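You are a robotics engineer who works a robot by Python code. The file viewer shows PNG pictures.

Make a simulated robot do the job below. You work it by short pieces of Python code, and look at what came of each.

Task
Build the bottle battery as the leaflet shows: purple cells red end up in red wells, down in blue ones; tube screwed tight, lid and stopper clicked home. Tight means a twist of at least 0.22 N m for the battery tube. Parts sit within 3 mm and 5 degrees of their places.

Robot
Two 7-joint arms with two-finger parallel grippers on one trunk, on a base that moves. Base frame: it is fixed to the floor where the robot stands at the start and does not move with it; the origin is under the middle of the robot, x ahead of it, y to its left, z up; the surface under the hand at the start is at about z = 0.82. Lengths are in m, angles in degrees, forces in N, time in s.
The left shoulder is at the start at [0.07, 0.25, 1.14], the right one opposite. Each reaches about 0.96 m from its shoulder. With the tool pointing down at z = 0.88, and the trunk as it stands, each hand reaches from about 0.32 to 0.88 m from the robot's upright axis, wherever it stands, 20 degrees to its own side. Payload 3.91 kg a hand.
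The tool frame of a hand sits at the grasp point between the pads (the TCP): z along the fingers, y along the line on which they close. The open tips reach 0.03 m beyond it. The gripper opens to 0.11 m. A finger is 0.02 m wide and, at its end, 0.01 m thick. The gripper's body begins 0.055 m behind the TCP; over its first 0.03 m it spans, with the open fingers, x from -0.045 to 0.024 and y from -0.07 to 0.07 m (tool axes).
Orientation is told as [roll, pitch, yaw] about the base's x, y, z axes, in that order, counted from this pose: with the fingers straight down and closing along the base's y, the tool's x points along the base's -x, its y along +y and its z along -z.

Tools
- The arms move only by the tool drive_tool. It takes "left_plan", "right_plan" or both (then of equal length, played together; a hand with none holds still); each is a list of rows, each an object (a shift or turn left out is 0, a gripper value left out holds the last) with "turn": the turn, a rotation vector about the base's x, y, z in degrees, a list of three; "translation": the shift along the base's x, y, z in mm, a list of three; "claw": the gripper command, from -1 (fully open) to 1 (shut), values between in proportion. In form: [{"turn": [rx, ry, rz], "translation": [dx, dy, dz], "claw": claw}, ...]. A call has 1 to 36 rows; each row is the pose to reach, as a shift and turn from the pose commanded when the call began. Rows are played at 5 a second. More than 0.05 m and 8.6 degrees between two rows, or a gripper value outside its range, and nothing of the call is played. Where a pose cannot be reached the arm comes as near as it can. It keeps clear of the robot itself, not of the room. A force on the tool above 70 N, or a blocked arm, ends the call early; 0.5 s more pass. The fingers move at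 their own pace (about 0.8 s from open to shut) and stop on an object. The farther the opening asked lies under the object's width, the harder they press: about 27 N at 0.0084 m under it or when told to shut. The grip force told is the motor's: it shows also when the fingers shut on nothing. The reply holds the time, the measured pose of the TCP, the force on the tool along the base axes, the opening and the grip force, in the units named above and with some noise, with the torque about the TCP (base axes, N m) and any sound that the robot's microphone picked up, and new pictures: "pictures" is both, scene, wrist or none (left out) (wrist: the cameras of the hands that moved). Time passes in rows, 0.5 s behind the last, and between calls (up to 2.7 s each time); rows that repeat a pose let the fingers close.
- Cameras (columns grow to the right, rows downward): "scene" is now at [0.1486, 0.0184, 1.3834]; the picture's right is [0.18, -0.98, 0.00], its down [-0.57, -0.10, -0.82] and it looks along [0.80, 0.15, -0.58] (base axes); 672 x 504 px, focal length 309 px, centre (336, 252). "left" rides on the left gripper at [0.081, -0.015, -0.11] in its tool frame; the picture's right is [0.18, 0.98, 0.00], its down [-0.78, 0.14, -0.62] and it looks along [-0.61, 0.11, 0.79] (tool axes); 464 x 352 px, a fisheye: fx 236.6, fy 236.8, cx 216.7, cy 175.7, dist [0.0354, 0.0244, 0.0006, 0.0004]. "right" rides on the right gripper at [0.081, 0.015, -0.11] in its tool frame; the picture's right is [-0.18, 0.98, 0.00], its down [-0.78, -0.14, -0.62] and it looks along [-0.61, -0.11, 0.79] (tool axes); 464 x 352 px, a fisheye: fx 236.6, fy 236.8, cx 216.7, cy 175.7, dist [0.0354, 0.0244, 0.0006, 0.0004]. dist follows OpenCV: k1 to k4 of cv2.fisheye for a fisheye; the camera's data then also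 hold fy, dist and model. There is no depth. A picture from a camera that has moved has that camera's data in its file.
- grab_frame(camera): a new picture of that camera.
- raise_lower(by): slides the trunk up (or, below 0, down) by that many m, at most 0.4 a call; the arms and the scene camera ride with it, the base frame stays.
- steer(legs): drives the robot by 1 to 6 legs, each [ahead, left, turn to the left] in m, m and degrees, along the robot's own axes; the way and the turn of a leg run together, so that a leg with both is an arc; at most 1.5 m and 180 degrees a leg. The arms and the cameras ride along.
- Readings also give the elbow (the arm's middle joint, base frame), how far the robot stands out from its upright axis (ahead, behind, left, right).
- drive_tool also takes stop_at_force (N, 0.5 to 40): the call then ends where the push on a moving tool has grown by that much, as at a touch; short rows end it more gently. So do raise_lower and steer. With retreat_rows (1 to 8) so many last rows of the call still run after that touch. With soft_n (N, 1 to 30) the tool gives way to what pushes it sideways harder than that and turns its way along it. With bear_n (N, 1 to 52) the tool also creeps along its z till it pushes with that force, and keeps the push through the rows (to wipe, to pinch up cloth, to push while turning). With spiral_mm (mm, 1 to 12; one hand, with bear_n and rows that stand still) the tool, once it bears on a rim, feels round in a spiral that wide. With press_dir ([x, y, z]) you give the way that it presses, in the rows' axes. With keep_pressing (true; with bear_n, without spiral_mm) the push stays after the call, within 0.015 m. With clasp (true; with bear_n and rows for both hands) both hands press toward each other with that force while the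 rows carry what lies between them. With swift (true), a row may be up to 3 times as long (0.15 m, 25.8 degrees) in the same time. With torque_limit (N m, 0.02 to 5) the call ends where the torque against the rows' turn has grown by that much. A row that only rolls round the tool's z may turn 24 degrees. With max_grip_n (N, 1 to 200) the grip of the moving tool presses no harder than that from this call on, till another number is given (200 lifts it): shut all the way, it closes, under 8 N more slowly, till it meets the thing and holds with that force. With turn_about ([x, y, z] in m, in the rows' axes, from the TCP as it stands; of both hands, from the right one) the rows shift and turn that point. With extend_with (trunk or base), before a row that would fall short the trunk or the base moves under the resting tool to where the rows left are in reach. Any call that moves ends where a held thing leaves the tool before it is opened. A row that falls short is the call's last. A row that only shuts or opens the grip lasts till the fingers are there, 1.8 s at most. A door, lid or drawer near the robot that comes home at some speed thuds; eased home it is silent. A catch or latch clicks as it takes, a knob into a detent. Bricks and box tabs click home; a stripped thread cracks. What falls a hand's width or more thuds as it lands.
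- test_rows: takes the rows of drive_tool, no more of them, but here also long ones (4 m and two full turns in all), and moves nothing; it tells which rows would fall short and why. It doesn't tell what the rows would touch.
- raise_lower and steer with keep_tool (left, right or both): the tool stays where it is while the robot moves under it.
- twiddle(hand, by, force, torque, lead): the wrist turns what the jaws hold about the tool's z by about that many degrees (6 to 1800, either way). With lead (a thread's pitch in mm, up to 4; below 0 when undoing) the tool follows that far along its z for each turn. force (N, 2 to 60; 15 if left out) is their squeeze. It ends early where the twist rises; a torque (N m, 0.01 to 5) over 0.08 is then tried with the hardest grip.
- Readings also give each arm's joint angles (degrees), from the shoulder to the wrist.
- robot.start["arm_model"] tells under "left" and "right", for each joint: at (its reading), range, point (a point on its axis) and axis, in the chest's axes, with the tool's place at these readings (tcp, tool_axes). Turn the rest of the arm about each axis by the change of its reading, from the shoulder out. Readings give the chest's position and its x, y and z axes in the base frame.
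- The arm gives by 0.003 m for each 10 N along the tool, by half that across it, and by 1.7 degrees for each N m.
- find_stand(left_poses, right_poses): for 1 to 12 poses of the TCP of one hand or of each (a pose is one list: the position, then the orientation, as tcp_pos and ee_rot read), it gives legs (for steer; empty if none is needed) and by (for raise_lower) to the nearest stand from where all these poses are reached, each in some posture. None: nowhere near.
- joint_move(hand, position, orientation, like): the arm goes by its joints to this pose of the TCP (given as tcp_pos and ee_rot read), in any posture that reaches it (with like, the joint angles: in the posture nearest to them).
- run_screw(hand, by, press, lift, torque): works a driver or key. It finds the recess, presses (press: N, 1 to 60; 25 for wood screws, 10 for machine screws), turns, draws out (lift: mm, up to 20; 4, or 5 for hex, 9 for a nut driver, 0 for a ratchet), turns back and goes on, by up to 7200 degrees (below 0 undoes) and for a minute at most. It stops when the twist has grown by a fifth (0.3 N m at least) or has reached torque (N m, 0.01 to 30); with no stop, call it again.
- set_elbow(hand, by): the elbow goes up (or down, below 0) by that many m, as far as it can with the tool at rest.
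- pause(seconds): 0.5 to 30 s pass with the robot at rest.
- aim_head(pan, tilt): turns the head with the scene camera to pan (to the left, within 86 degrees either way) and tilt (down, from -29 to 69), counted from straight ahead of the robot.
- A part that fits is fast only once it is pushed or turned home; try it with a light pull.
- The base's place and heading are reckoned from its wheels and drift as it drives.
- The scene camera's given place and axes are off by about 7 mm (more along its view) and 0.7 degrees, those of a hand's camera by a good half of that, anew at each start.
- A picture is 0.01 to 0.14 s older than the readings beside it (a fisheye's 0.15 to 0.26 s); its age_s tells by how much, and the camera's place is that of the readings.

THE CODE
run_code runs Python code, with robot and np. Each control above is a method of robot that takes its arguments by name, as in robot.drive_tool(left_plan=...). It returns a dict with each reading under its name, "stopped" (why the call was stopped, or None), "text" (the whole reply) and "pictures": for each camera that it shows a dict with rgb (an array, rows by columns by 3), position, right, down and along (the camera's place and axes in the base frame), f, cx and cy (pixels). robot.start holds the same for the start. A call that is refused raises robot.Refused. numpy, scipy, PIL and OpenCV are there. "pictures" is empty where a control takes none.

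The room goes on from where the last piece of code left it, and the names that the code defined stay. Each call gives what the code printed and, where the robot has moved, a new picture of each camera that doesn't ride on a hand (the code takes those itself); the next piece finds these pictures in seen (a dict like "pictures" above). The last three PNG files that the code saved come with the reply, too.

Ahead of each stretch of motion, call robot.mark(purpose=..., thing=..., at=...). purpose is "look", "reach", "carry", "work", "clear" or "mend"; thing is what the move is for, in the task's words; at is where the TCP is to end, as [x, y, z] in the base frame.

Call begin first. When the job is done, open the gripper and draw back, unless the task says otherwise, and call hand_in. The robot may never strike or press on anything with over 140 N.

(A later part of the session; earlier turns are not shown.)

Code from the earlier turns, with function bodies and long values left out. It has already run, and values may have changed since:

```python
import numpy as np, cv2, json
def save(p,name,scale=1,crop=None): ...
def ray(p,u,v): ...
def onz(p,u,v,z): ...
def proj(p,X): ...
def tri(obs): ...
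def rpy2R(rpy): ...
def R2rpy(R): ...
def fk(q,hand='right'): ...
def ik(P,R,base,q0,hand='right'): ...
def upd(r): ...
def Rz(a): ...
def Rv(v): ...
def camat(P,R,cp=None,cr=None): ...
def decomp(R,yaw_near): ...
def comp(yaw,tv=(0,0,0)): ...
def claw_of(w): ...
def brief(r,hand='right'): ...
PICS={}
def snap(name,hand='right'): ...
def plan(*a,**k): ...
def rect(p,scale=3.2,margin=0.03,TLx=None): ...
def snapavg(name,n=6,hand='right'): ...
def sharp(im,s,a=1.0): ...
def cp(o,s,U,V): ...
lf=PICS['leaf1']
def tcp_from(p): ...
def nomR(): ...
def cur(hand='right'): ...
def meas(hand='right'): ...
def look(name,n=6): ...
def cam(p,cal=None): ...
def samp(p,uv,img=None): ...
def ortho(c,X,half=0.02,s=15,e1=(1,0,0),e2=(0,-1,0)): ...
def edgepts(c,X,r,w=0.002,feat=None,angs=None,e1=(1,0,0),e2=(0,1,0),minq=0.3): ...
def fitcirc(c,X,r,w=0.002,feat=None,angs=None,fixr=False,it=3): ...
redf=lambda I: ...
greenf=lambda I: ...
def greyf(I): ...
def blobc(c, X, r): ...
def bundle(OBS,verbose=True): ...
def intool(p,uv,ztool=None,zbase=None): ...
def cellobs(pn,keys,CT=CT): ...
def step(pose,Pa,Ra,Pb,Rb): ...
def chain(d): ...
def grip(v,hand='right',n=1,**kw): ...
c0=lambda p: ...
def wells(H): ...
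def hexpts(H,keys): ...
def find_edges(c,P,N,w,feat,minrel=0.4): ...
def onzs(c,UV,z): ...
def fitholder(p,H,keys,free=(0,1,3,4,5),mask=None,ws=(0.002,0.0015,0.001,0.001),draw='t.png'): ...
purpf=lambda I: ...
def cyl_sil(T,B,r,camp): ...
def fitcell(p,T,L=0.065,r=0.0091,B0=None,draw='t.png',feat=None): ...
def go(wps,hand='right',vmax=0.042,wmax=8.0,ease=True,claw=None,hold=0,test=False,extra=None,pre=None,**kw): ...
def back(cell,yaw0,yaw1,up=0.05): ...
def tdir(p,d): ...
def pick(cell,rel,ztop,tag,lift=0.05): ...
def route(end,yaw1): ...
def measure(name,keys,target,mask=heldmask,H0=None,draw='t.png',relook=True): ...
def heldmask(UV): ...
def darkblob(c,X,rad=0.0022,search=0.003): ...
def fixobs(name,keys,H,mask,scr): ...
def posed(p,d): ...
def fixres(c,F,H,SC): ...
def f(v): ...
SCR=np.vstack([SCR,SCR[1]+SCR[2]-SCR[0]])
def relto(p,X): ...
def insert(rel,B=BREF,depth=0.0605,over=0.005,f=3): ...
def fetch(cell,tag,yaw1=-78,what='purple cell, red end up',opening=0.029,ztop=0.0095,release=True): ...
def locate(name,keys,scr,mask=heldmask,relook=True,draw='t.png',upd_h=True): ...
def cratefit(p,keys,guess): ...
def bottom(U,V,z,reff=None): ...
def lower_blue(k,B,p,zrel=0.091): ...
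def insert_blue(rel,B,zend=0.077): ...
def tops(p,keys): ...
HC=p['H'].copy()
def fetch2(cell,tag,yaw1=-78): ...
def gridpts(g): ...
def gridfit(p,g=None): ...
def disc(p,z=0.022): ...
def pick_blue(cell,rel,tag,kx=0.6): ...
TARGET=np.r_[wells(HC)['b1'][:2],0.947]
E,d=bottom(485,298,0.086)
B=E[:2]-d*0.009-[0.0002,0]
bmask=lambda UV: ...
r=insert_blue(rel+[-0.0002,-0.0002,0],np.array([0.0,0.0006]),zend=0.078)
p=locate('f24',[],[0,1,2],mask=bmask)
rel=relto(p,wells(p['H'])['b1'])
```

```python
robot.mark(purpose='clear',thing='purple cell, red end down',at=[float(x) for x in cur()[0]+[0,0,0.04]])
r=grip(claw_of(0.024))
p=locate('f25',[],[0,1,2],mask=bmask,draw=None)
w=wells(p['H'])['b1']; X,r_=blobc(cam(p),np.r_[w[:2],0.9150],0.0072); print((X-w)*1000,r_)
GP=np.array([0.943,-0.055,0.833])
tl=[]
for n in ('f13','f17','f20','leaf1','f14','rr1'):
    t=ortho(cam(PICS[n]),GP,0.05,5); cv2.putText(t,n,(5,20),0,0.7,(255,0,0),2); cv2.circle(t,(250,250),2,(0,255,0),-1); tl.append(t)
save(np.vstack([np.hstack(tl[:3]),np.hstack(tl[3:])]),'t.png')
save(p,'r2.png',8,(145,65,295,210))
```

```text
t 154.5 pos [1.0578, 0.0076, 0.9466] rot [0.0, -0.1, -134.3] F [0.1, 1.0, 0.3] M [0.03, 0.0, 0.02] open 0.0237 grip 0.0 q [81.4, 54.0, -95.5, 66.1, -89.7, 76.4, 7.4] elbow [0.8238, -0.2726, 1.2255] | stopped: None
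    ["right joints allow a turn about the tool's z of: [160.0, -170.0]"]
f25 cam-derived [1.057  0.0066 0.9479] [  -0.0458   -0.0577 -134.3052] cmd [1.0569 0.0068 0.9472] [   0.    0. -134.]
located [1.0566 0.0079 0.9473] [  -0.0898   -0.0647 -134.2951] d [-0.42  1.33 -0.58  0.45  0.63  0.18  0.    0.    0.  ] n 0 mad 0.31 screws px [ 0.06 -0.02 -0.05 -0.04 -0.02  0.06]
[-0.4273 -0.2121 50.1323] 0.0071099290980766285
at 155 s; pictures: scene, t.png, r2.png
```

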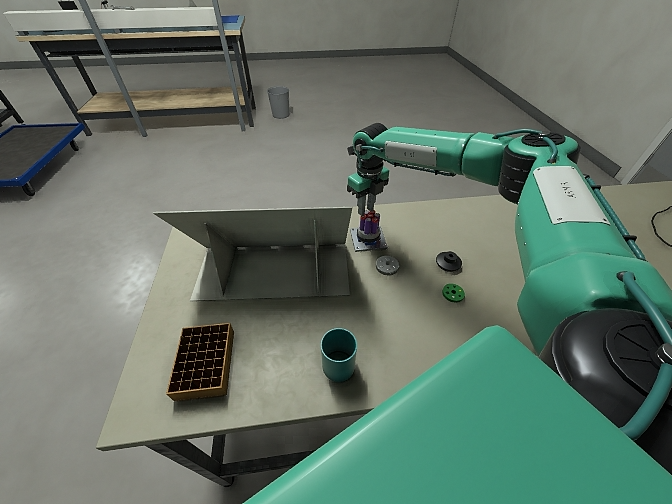

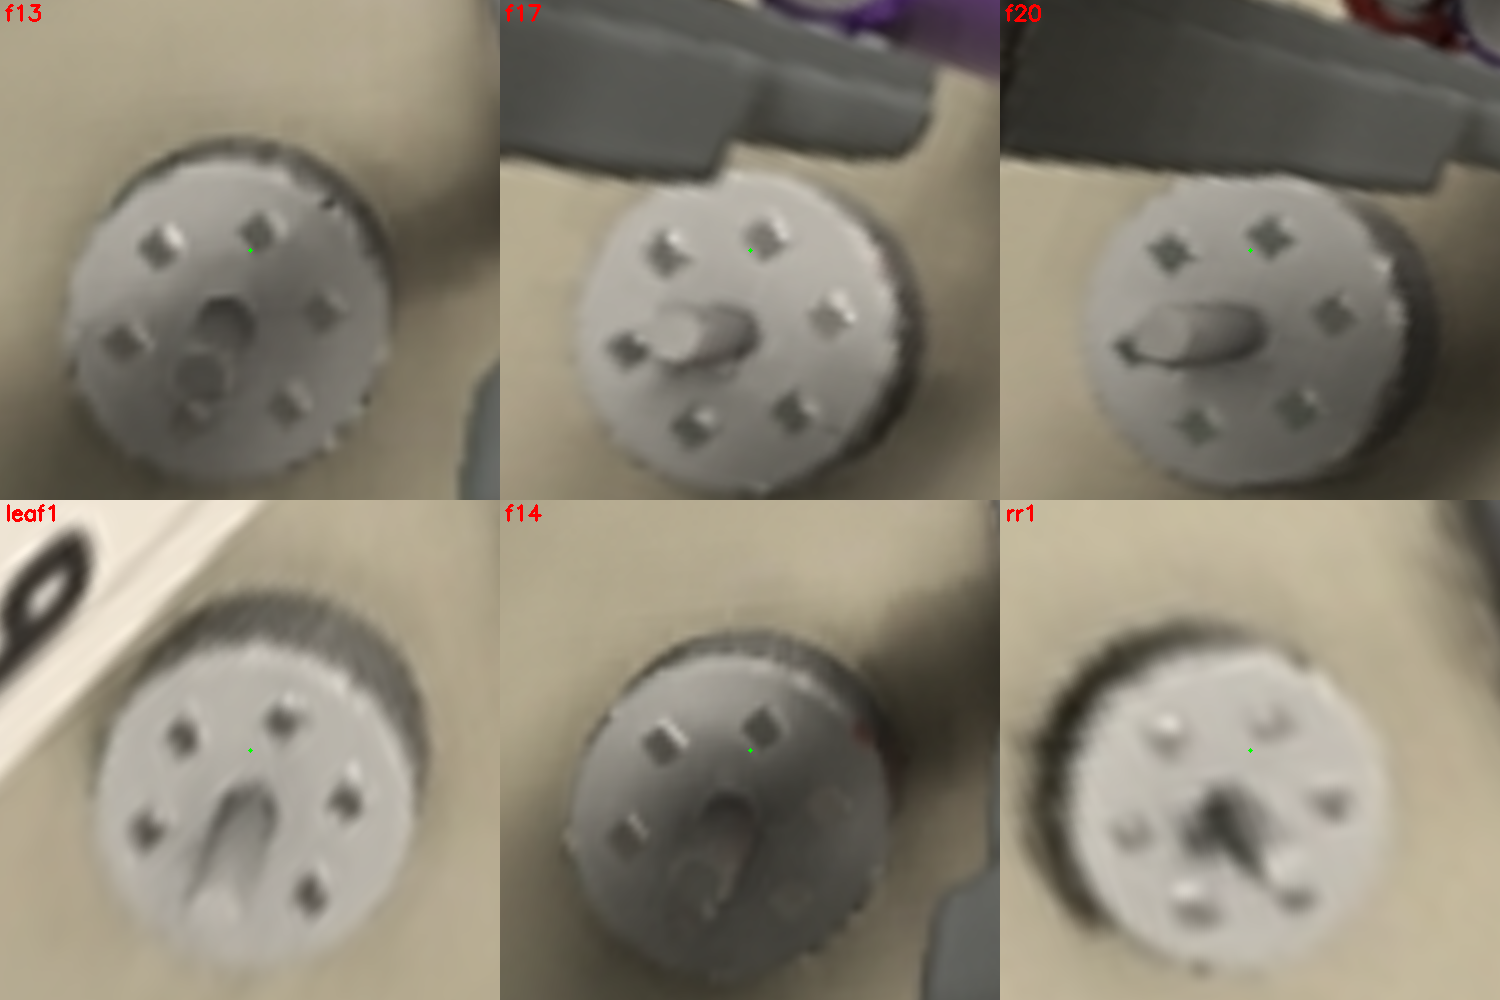

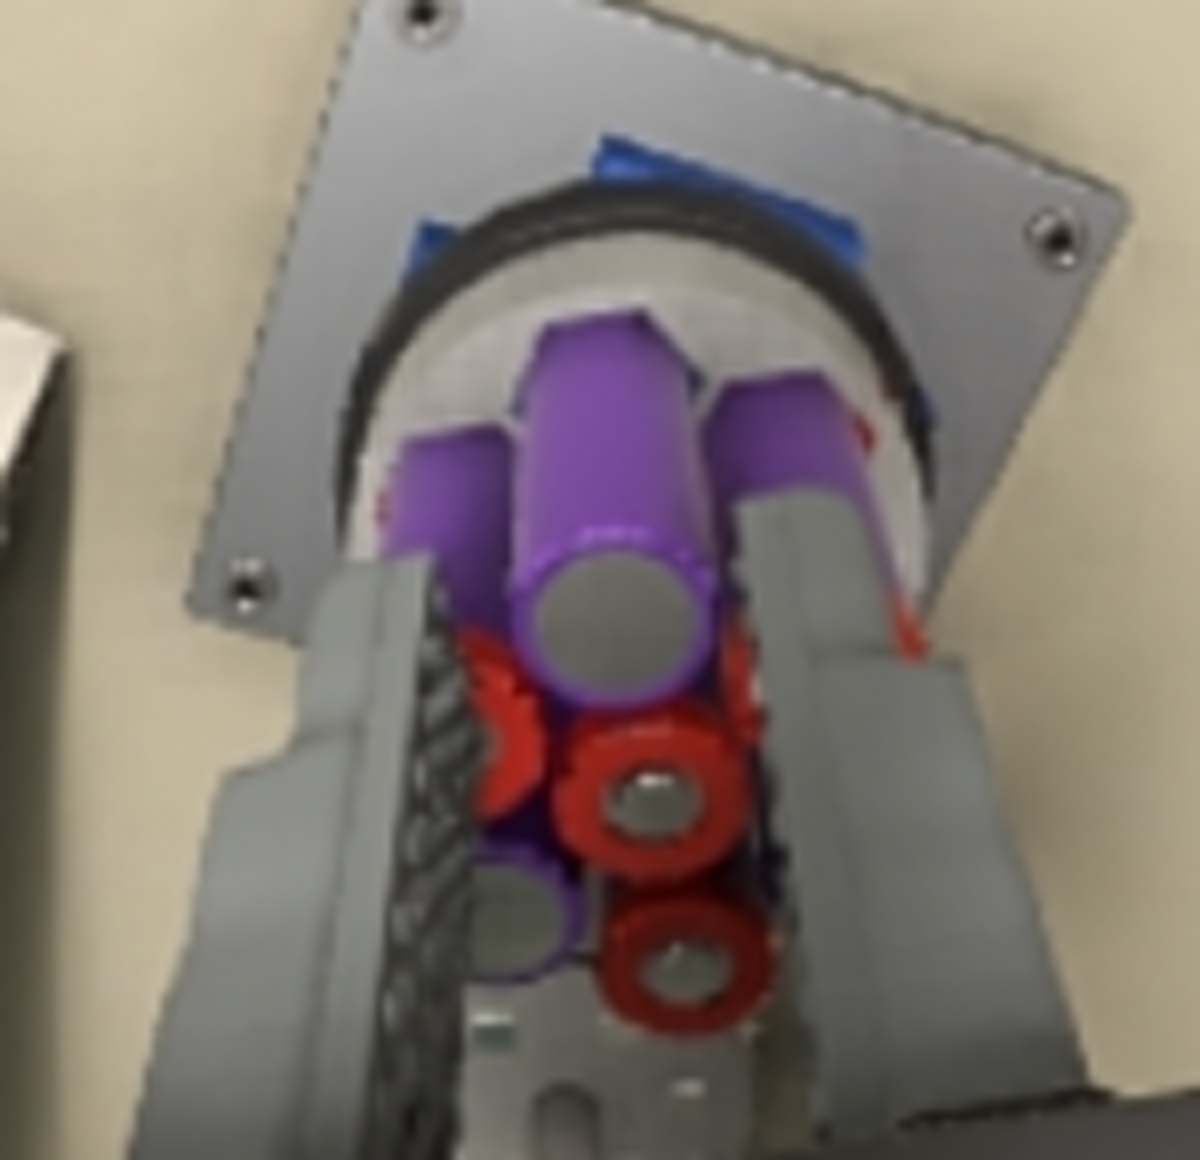

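```python
GP=np.array([0.938,-0.0705,0.8335])
robot.mark(purpose='reach',thing='grey plate',at=[0.938,-0.0705,0.867])
P=cur()[0]
r=go([(P+[-0.003,-0.002,0.022],-134),([0.985,-0.04,0.972],-134),([0.9415,-0.068,0.935],-134),([0.9385,-0.0705,0.90],-134)],vmax=0.03,claw=[(0.3,claw_of(0.03))],hold=1)
p=look('p1'); c=cam(p)
save(p,'r.png',2)
t=ortho(c,GP,0.045,10); cv2.circle(t,(450,450),2,(0,255,0),-1); cv2.circle(t,(450,450),322,(0,255,0),1); save(t,'t.png')
```

```text
t 156.9 pos [0.9374, -0.0709, 0.9017] rot [0.0, -0.1, -134.3] F [0.2, -0.4, -0.8] M [-0.01, 0.0, -0.01] open 0.03 grip 0.0 q [76.2, 70.6, -98.6, 95.2, -97.1, 68.9, 21.4] elbow [0.7846, -0.3806, 1.2281] | stopped: None
    ["right joints allow a turn about the tool's z of: [150.0, -190.0]"]
p1 cam-derived [ 0.938  -0.0708  0.9011] [   0.0517   -0.2076 -134.2701] cmd [ 0.9385 -0.0705  0.9   ] [   0.    0. -134.]
at 157 s; pictures: scene, r.png, t.png
```

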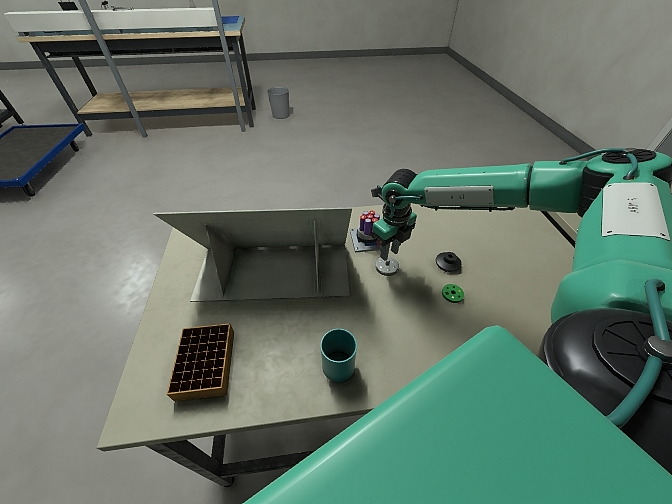

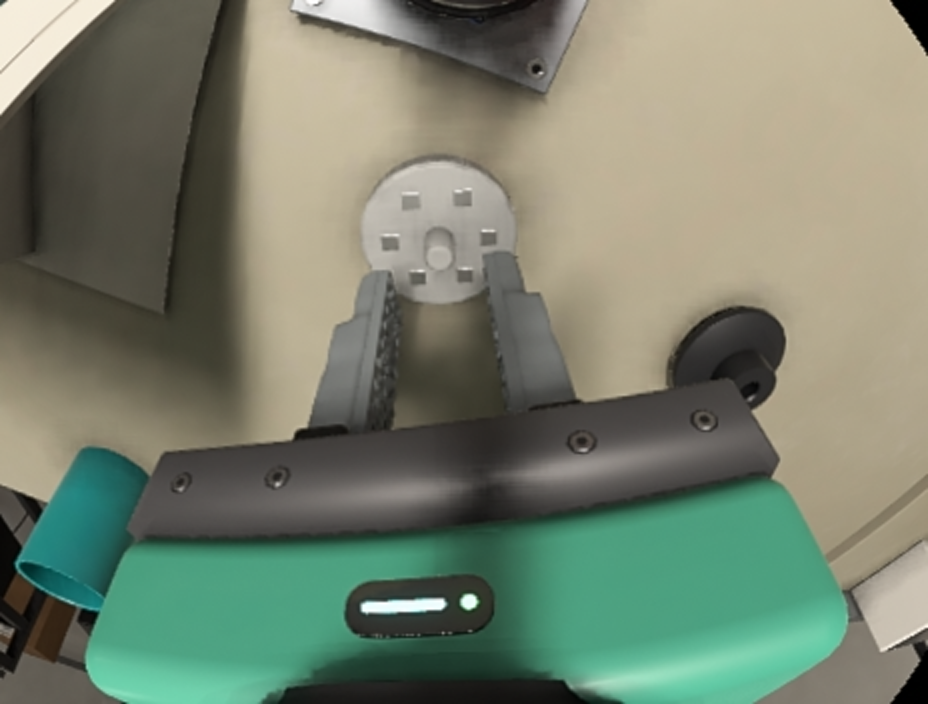

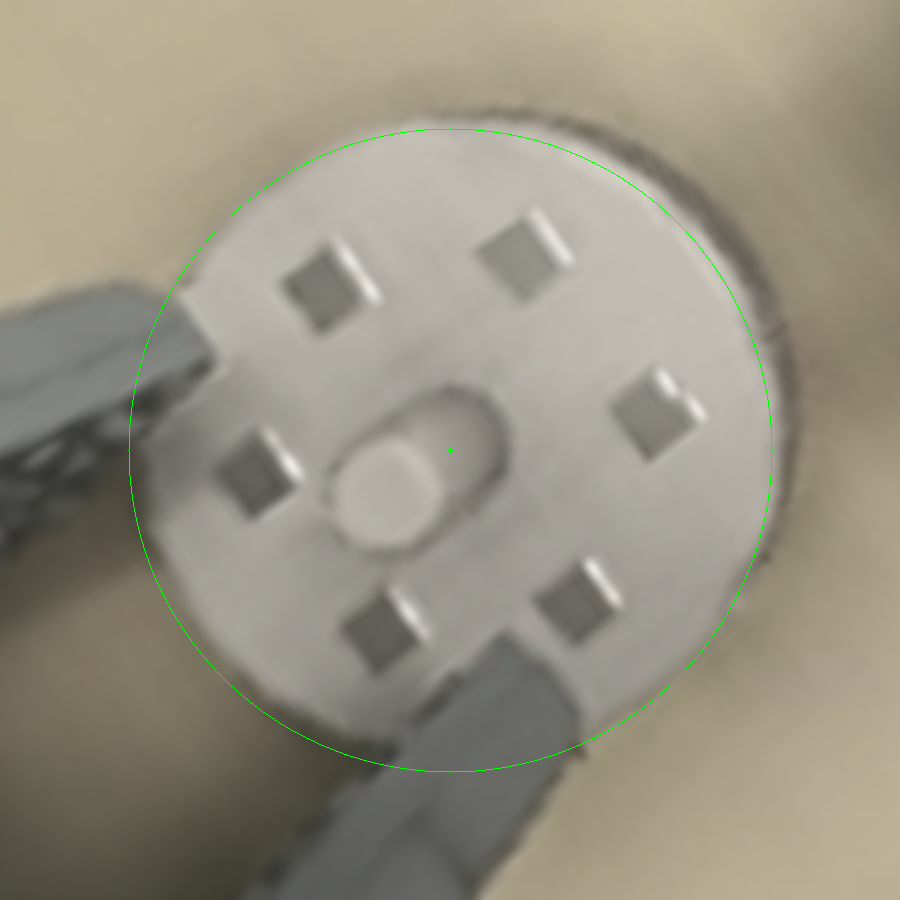

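```python
def opx(pn,X0,half,s,U,V):
    X=np.array(X0)+[(U+.5)/s/1000-half,-((V+.5)/s/1000-half),0]; return (cam(PICS[pn]),*proj(cam(PICS[pn]),X)[0])
G0=[0.943,-0.055,0.833]
tabs={'p1':[(653,417),(521,258),(322,288),(256,475),(380,633),(576,604)],
 'f17':[(830-500,317),(765-500,238),(668-500,252),(630-500,350),(694-500,427),(794-500,412)],
 'f13':[(324,313),(258,232),(159,247),(124,344),(192,417),(287,406)],
 'f20':[(333,315),(269,236),(168,252),(130,350),(198,427),(297,411)]}
XS=[]
for i in range(6):
    X,res=tri([opx('p1',GP,0.045,10,*tabs['p1'][i])]+[opx(n,G0,0.05,5,*tabs[n][i]) for n in ('f17','f13','f20')]); XS.append(X); print(X,res)
XS=np.array(XS); C=XS.mean(0); print(C,np.linalg.norm(XS-C,axis=1),np.degrees(np.arctan2(*(XS-C)[:,1::-1].T))%60)
print('post top',tri([opx('p1',GP,0.045,10,386,493),opx('f17',G0,0.05,5,175,338),opx('f13',G0,0.05,5,203,378),opx('f20',G0,0.05,5,163,338),opx('leaf1',G0,0.05,5,216,405)]))
p=PICS['p1']
for z in (0.831,0.8335): print(relto(p,onz(*opx('p1',GP,0.045,10,451.3,445.8),z)))
for z in (0.847,0.85): print(relto(p,onz(*opx('p1',GP,0.045,10,386,493),z)))
X=darkblob(cam(p),SCR[3]); print(X-SCR[3])
```

```text
[ 0.9576 -0.0684  0.8305] [array([0.4, 0.2]), array([-0.1,  0.1]), array([ 0.1, -0.3]), array([0.2, 0.1])]
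[ 0.9441 -0.0524  0.8298] [array([0.6, 0.1]), array([-0.1,  0.1]), array([ 0.1, -0.3]), array([0.2, 0.1])]
[ 0.9241 -0.0554  0.83  ] [array([ 0.7, -0.1]), array([0.1, 0.3]), array([ 0. , -0.3]), array([-0., -0.])]
[ 0.917  -0.075   0.8303] [array([0.9, 0.7]), array([-0.1,  0.2]), array([-0. , -0.2]), array([-0.3, -0.1])]
[ 0.9299 -0.0907  0.8296] [array([ 0.6, -0.2]), array([-0.1, -0.1]), array([-0.4,  0.1]), array([-0.2,  0. ])]
[ 0.9497 -0.0878  0.8296] [array([0.6, 0. ]), array([0. , 0.1]), array([-0. , -0.3]), array([0. , 0.1])]
[ 0.9371 -0.0716  0.83  ] [0.0208 0.0205 0.0208 0.0204 0.0204 0.0205] [8.851  9.8974 8.7442 9.4775 9.3627 8.0658]
post top (array([ 0.9386, -0.0716,  0.8475]), [array([ 2.1, -0.6]), array([-0.5, -0.4]), array([ 0.7, -0.7]), array([-0.1, -0.1]), array([-0.6,  1.6])])
[-0.0003 -0.0006  0.0701]
[ 0.0008 -0.0004  0.0676]
[-0.0004 -0.0007  0.0541]
[ 0.001  -0.0005  0.0511]
[-0.0004  0.0005  0.    ]
at 157 s; pictures: none, as the robot has not moved
```

```python
P=cur()[0]+tdir(None,[-0.0003,-0.0006])
r=go([(P-[0,0,0.015],-134),(P-[0,0,0.0355],-134)],vmax=0.014,claw=[(0,claw_of(0.024))])
p=look('p2'); save(p,'r1.png',7,(145,85,295,215))
r=grip(1.0)
p=look('p3'); save(p,'r2.png',7,(145,85,295,215))
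```

```text
t 158.2 pos [0.9364, -0.0688, 0.8655] rot [-0.1, -0.2, -134.3] F [0.1, -0.2, 0.3] M [-0.02, 0.02, 0.0] open 0.0238 grip 0.1 q [72.7, 68.6, -99.3, 92.7, -98.3, 65.0, 21.6] elbow [0.7866, -0.3741, 1.2162] | stopped: None
    ["right joints allow a turn about the tool's z of: [150.0, -190.0]"]
p2 cam-derived [ 0.9373 -0.0692  0.8646] [   0.0546   -0.1784 -134.2976] cmd [ 0.9379 -0.0703  0.8645] [   0.    0. -134.]
t 158.8 pos [0.9365, -0.0686, 0.8656] rot [-0.1, -0.2, -134.3] F [0.8, -0.3, 0.8] M [0.0, 0.0, 0.01] open 0.0106 grip 27.0 q [72.7, 68.6, -99.3, 92.7, -98.2, 65.0, 21.6] elbow [0.7872, -0.3725, 1.2172] | stopped: None
    ["right joints allow a turn about the tool's z of: [150.0, -190.0]"]
p3 cam-derived [ 0.9374 -0.069   0.8648] [   0.0763   -0.2303 -134.3169] cmd [ 0.9379 -0.0703  0.8645] [   0.    0. -134.]
at 159 s; pictures: scene, r1.png, r2.png
```

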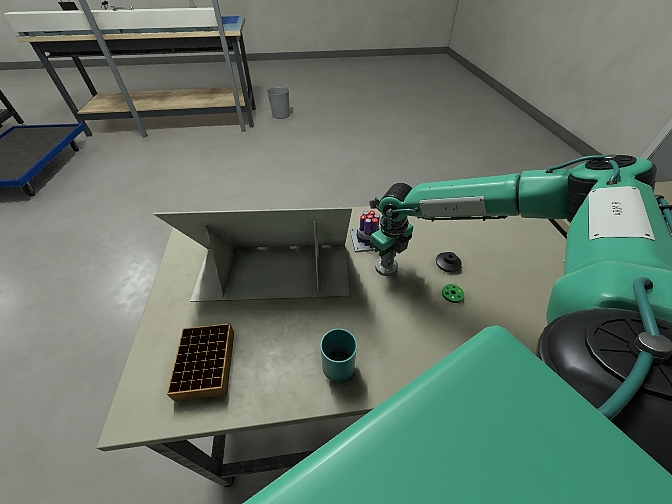

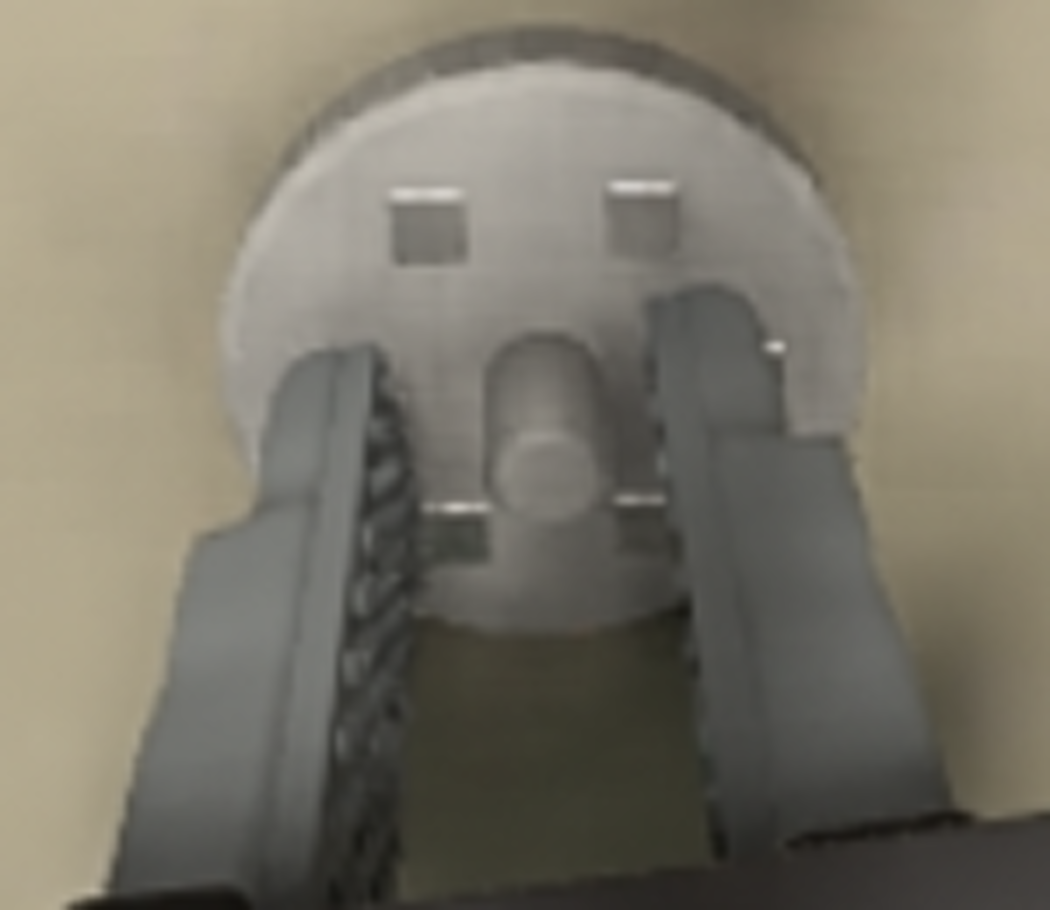

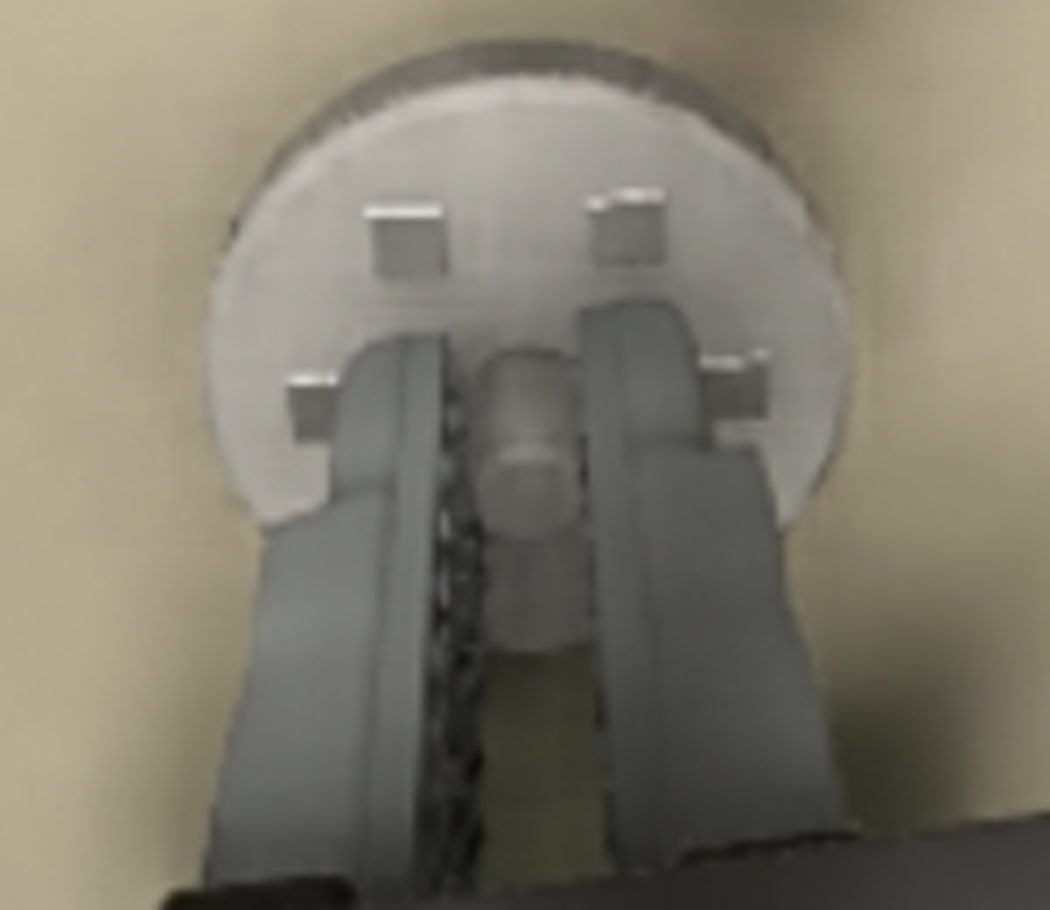

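```python
p=PICS['p3']; cc=c0(p)
for z in (0.033,0.0345,0.036):
    T=np.array([onz(cc,*cp((145,85),7,U,V),z) for U,V in [(409,247),(628,237)]]); T2=np.array([onz(cc,*cp((145,85),7,U,V),z) for U,V in [(291,411),(768,392)]])
    print(z,T,np.linalg.norm(T[0]-T[1]),np.linalg.norm(T2[0]-T2[1]),np.degrees(np.arctan2(*(T[1]-T[0])[:2])),np.degrees(np.arctan2(*(T2[1]-T2[0])[:2])))
for z in (0.0345,0.036):
    X,r_,sd=fitcirc(cc,[-0.002,0,z],0.0322,0.002,None,angs=np.r_[np.arange(-115,-60,4),np.arange(85,120,4),np.arange(-40,60,6),np.arange(176,192,4)]); print('top',X,r_,sd)
E=[onz(cc,*cp((145,85),7,535,V),z) for V,z in ((76,0.0355),(39,0.044),(39,0.0455),(39,0.047))]; print(E)
t=ortho(cc,[-0.002,0,0.0355],0.045,10,e1=(0,1,0),e2=(-1,0,0)); cv2.circle(t,(450,450),2,(0,255,0),-1); cv2.circle(t,(450,450),322,(0,255,0),1); save(t,'t.png')
```

```text
0.033 [[ 0.0181 -0.0084  0.033 ]
 [ 0.0155  0.012   0.033 ]] 0.020550077837687718 0.04755629037379771 -7.260296064506332 -7.500189096513597
0.0345 [[ 0.0174 -0.0086  0.0345]
 [ 0.0148  0.012   0.0345]] 0.020765638094726396 0.04805513258051588 -7.260296064506324 -7.500189096513572
0.036 [[ 0.0168 -0.0088  0.036 ]
 [ 0.0141  0.012   0.036 ]] 0.020981198351765075 0.04855397478723403 -7.260296064506353 -7.500189096513583
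top [0.0002 0.0001 0.0345] 0.03243338188627734 0.5255398452758877
top [-0.0006 -0.0001  0.036 ] 0.03277050623111075 0.5308479568062661
[array([0.0318, 0.006 , 0.0355]), array([0.0326, 0.0063, 0.044 ]), array([0.0322, 0.0062, 0.0455]), array([0.0317, 0.0062, 0.047 ])]
at 159 s; pictures: t.png
```

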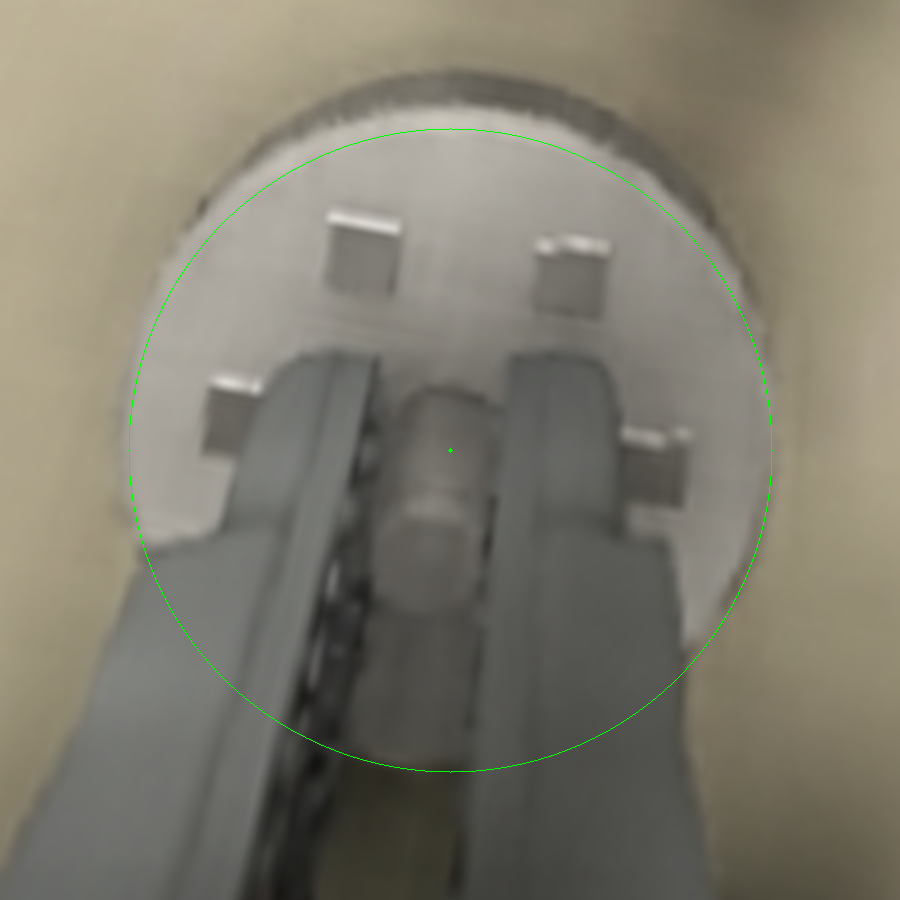

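```python
BP=np.array([-0.0009,-0.0002]); yawP=-156.0
HC[:2]=[1.0428,-0.0077]
T=np.r_[HC[:2],0]-comp(yawP)@np.r_[BP,0]
robot.mark(purpose='carry',thing='grey plate',at=[float(T[0]),float(T[1]),0.953])
P=cur()[0]
r=go([(P+[0.001,0.001,0.04],-135),([0.966,-0.054,0.972],-143),([1.022,-0.021,0.992],-153),([T[0],T[1],0.98],yawP),([T[0]+0.0005,T[1],0.9665],yawP)],vmax=0.026,hold=1)
p=look('p4'); c=cam(p); print(proj(c,SCR)); save(p,'r.png',6,(130,40,320,215))
```

```text
t 161.4 pos [1.0438, -0.0067, 0.9668] rot [-0.1, 0.0, -156.1] F [0.0, -0.4, -0.3] M [0.03, -0.01, 0.0] open 0.0106 grip 26.6 q [83.5, 57.7, -95.5, 71.8, -89.8, 78.3, 31.3] elbow [0.8195, -0.2965, 1.2355] | stopped: None
    ["right joints allow a turn about the tool's z of: [140.0, -200.0]"]
p4 cam-derived [ 1.044  -0.007   0.9678] [  -0.1365   -0.1095 -156.1754] cmd [ 1.0442 -0.0075  0.9665] [   0.    0. -156.]
[[176.8614  57.5069]
 [258.9844  53.9842]
 [185.2595 129.087 ]
 [256.5965 126.3743]]
at 161 s; pictures: scene, r.png
```

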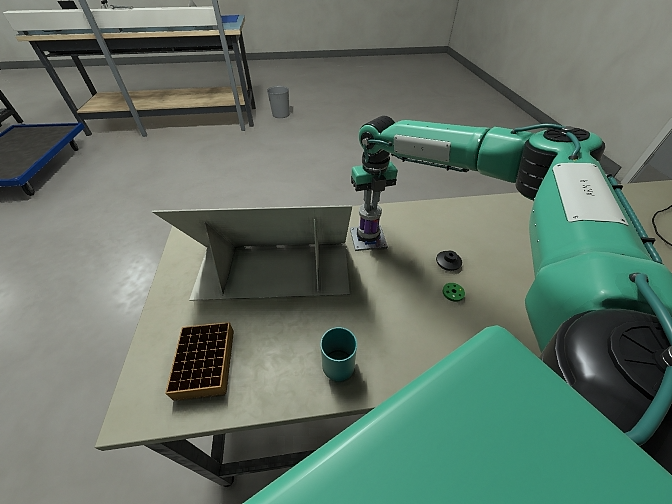

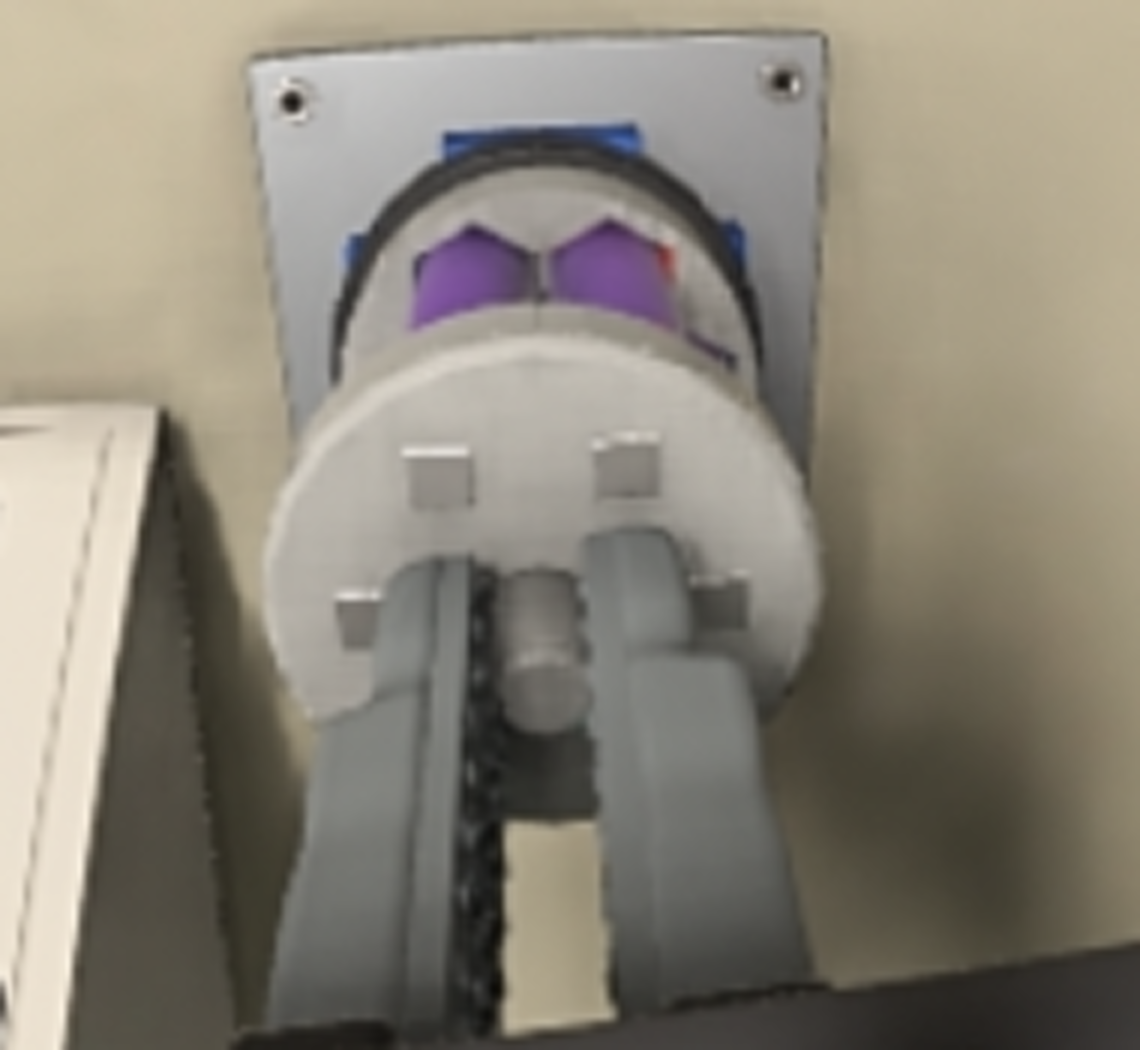

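```python
pm=lambda UV: UV[:,1]>84
p=locate('p4',['b1','r3'],[0,1],mask=pm,relook=False)
top=np.r_[p['H'][:2],0.915]; rel=relto(p,top); print(rel,'hand yaw',R2rpy(p['R'])[2],'cells',p['H'][3])
```

```text
located [ 1.0431 -0.0061  0.969 ] [  -0.1661   -0.1188 -156.1873] d [-0.92  0.93  1.18  0.41  0.36 -0.21 -0.26  0.08  0.02] n 17 mad 0.25 screws px [-0.08 -0.    0.04  0.05]
[-0.001   0.0013  0.054 ] hand yaw -156.18729019110506 cells 46.22221351776328
at 161 s; pictures: t.png
```

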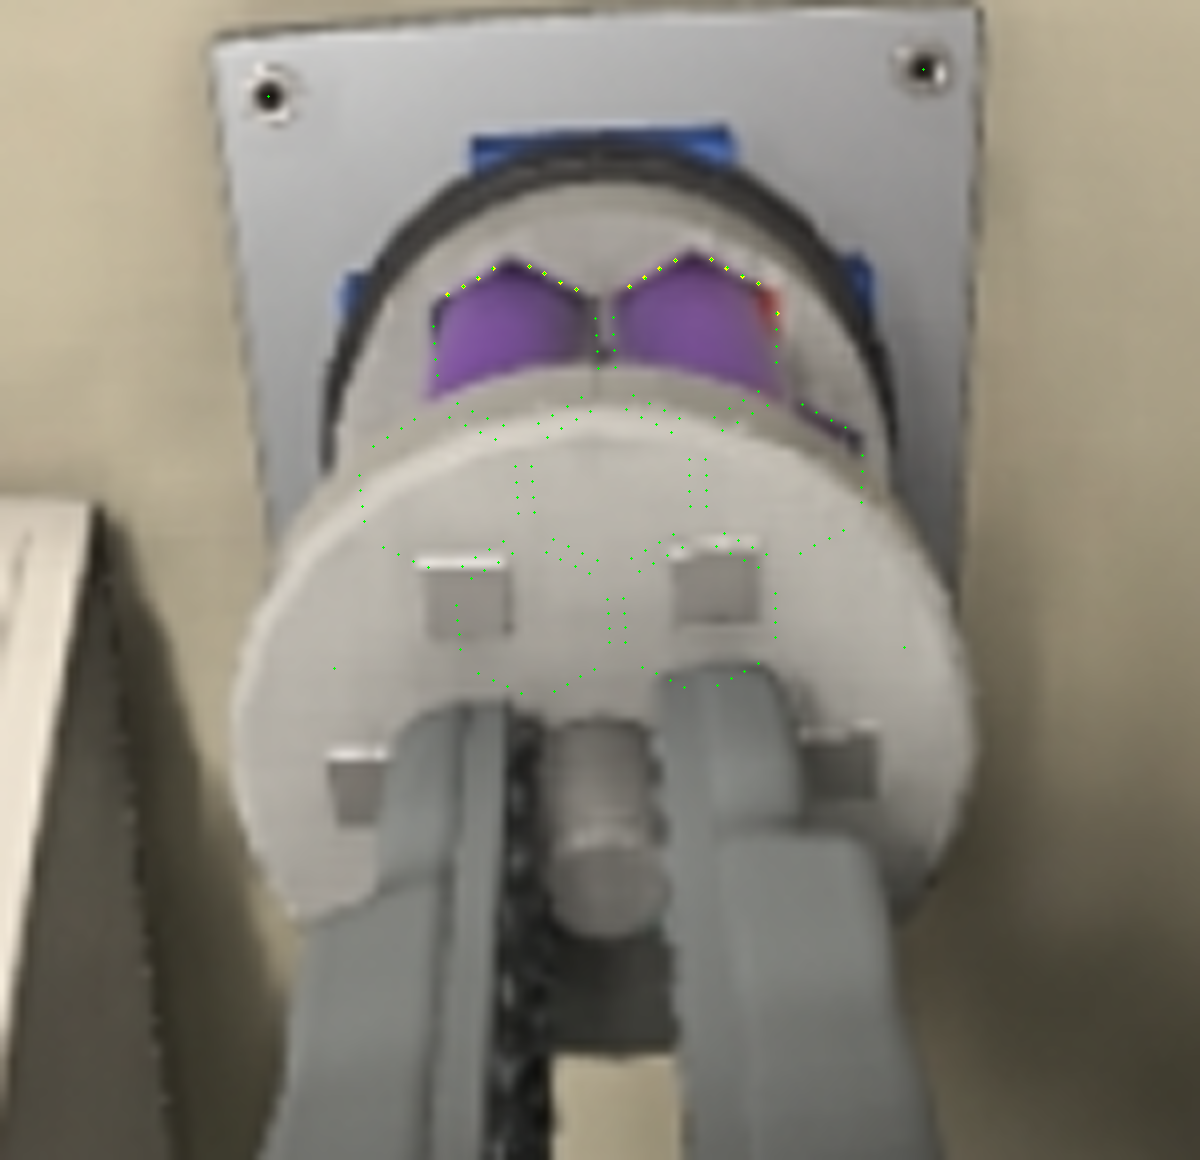

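```python
P=cur()[0]+tdir(None,[-0.0001,0.0013])
r=go([(P+[0,0,-0.002],yawP),(P+[0,0,-0.021],yawP)],vmax=0.003,ease=False,stop_at_force=2.5)
p=locate('p5',['b1','r3'],[0,1],mask=lambda UV: UV[:,1]>86); rel=relto(p,np.r_[p['H'][:2],0.915]); print(rel)
```

```text
t 163.5 pos [1.0444, -0.0074, 0.952] rot [0.0, 0.0, -156.1] F [-0.4, -0.1, 0.0] M [0.01, 0.02, 0.01] open 0.0106 grip 26.5 q [82.1, 57.3, -95.6, 71.1, -90.0, 76.9, 30.9] elbow [0.8165, -0.291, 1.2289] | stopped: stopped in row 8 (right hand): the force on the tool changed by as much as was asked; the commanded pose now lies on the row's line, as far along as the tool got
    ["right joints allow a turn about the tool's z of: [140.0, -200.0]", "stopped in row 8 (right hand): the force on the tool changed by as much as was asked; the commanded pose now lies on the row's line, as far along as the tool got"]
p5 cam-derived [ 1.0442 -0.0078  0.9524] [  -0.1466   -0.2308 -156.1505] cmd [ 1.0446 -0.0087  0.9522] [   0.    0. -156.]
located [ 1.0438 -0.0071  0.9518] [  -0.1758   -0.2395 -156.1768] d [-0.41  0.63 -0.54  0.4   0.34 -0.46 -0.16  0.23 -0.05] n 14 mad 0.21 screws px [-0.   -0.05 -0.05  0.07]
[-0.0011 -0.      0.0368]
at 163 s; pictures: scene, t.png
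```

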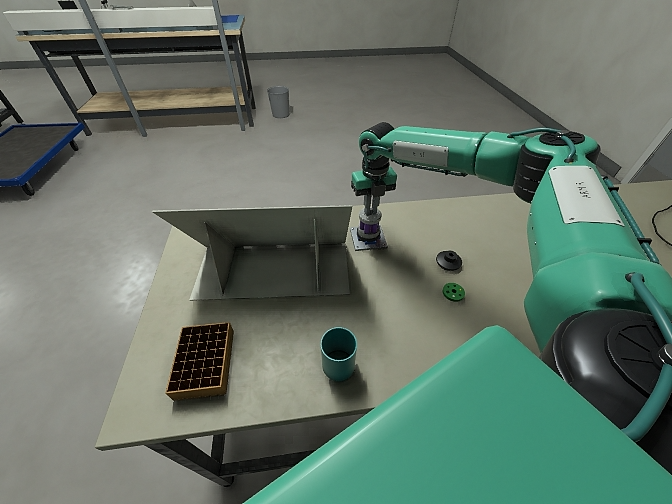

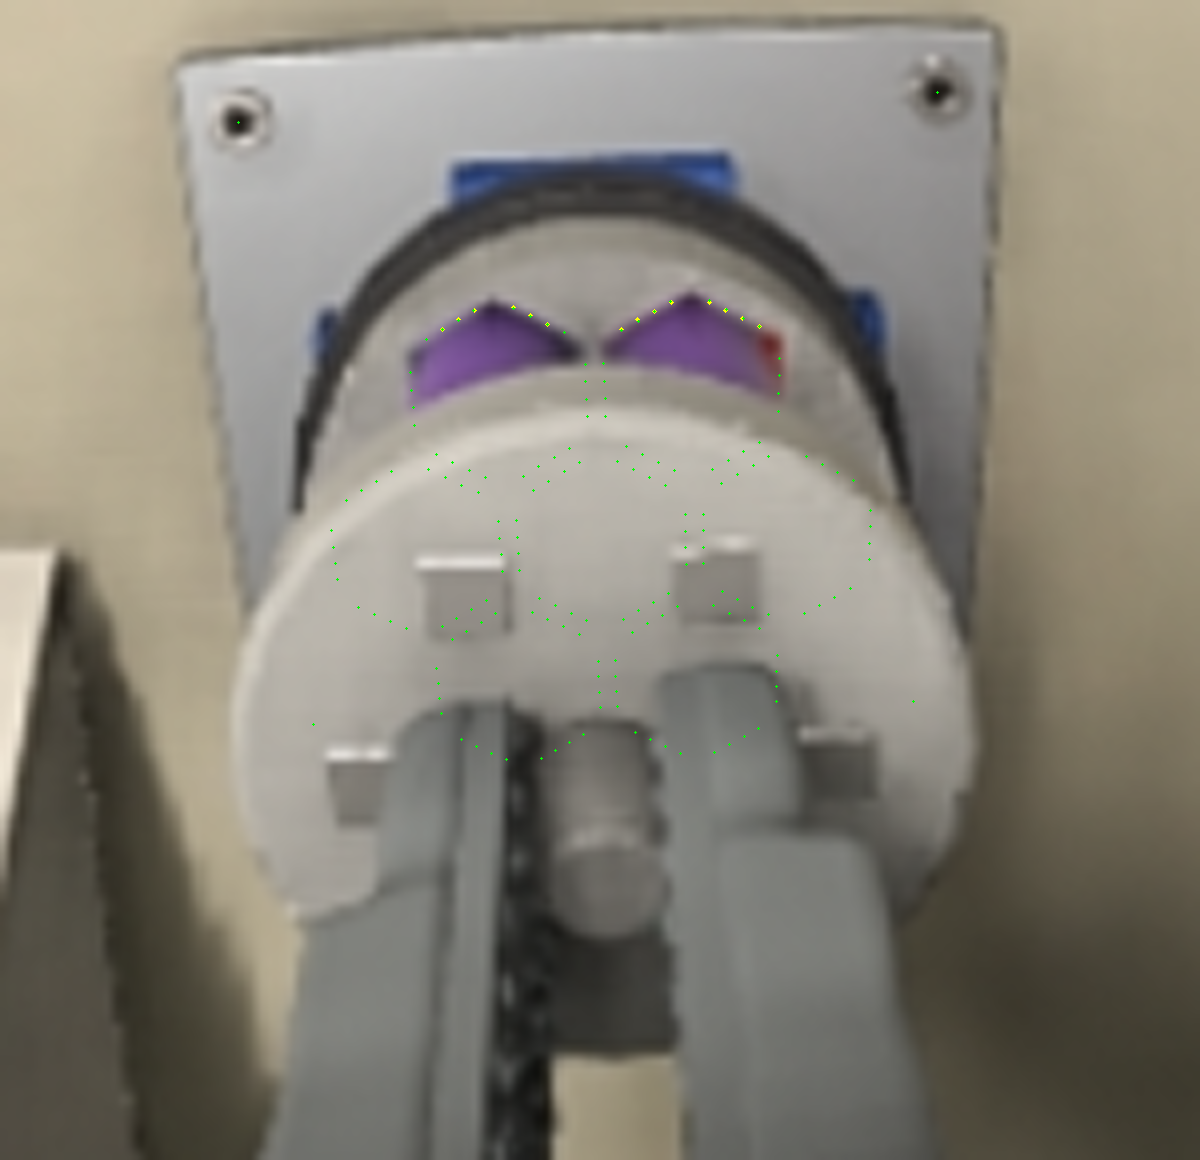

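```python
c=cam(lf)
gp=[onz(c,*cp((360,0),9,*uv),0.827) for uv in [(516,1057),(516,1017),(567,979),(617,977),(616,1018),(565,1057)]]; GB=np.mean(gp,0); print(GB,[round(np.degrees(np.arctan2(*(g-GB)[1::-1]))) for g in gp])
sc=snapavg('sc5',4,'scene'); print(onz(sc,454.5,291.5,0.827),onz(sc,387.5,264,0.83))
robot.mark(purpose='clear',thing='grey plate',at=[1.044,-0.008,0.985])
grip(claw_of(0.03))
robot.mark(purpose='reach',thing='green board',at=[float(GB[0]),float(GB[1]),0.852])
P=cur()[0]; G=GB+[0,0.001,0]
r=go([(P+[-0.001,-0.001,0.032],-156),([0.97,-0.11,0.985],-156),([G[0]+0.012,G[1]+0.015,0.945],-156),([G[0],G[1],0.895],-156)],vmax=0.035,claw=[(0.3,claw_of(0.085))],hold=1)
p=look('b1'); c=cam(p); save(p,'r.png',2)
t=ortho(c,GB,0.045,10); cv2.circle(t,(450,450),2,(255,0,0),-1); save(t,'t.png')
```

```text
[ 0.8731 -0.247   0.827 ] [170, 108, 51, -9, -71, -130]
[ 0.8716 -0.2405  0.827 ] [ 0.9389 -0.0617  0.83  ]
t 164.0 pos [1.0442, -0.0078, 0.9514] rot [0.0, -0.1, -156.1] F [0.3, -0.3, 1.0] M [0.03, 0.0, -0.03] open 0.0295 grip 0.1 q [82.0, 57.3, -95.6, 71.0, -90.0, 76.9, 30.8] elbow [0.818, -0.2947, 1.2252] | stopped: None
    ["right joints allow a turn about the tool's z of: [140.0, -200.0]"]
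t 167.1 pos [0.8735, -0.249, 0.8931] rot [0.0, 0.0, -156.0] F [-0.3, 0.0, -0.7] M [0.02, 0.0, 0.01] open 0.0855 grip 0.1 q [70.4, 95.2, -100.1, 109.3, -98.9, 61.4, 33.1] elbow [0.6793, -0.507, 1.2669] | stopped: None
    ["right joints allow a turn about the tool's z of: [140.0, -200.0]"]
b1 cam-derived [ 0.8744 -0.2489  0.8949] [   0.0021   -0.1534 -156.0907] cmd [ 0.8731 -0.246   0.895 ] [   0.    0. -156.]
at 167 s; pictures: scene, r.png, t.png
```

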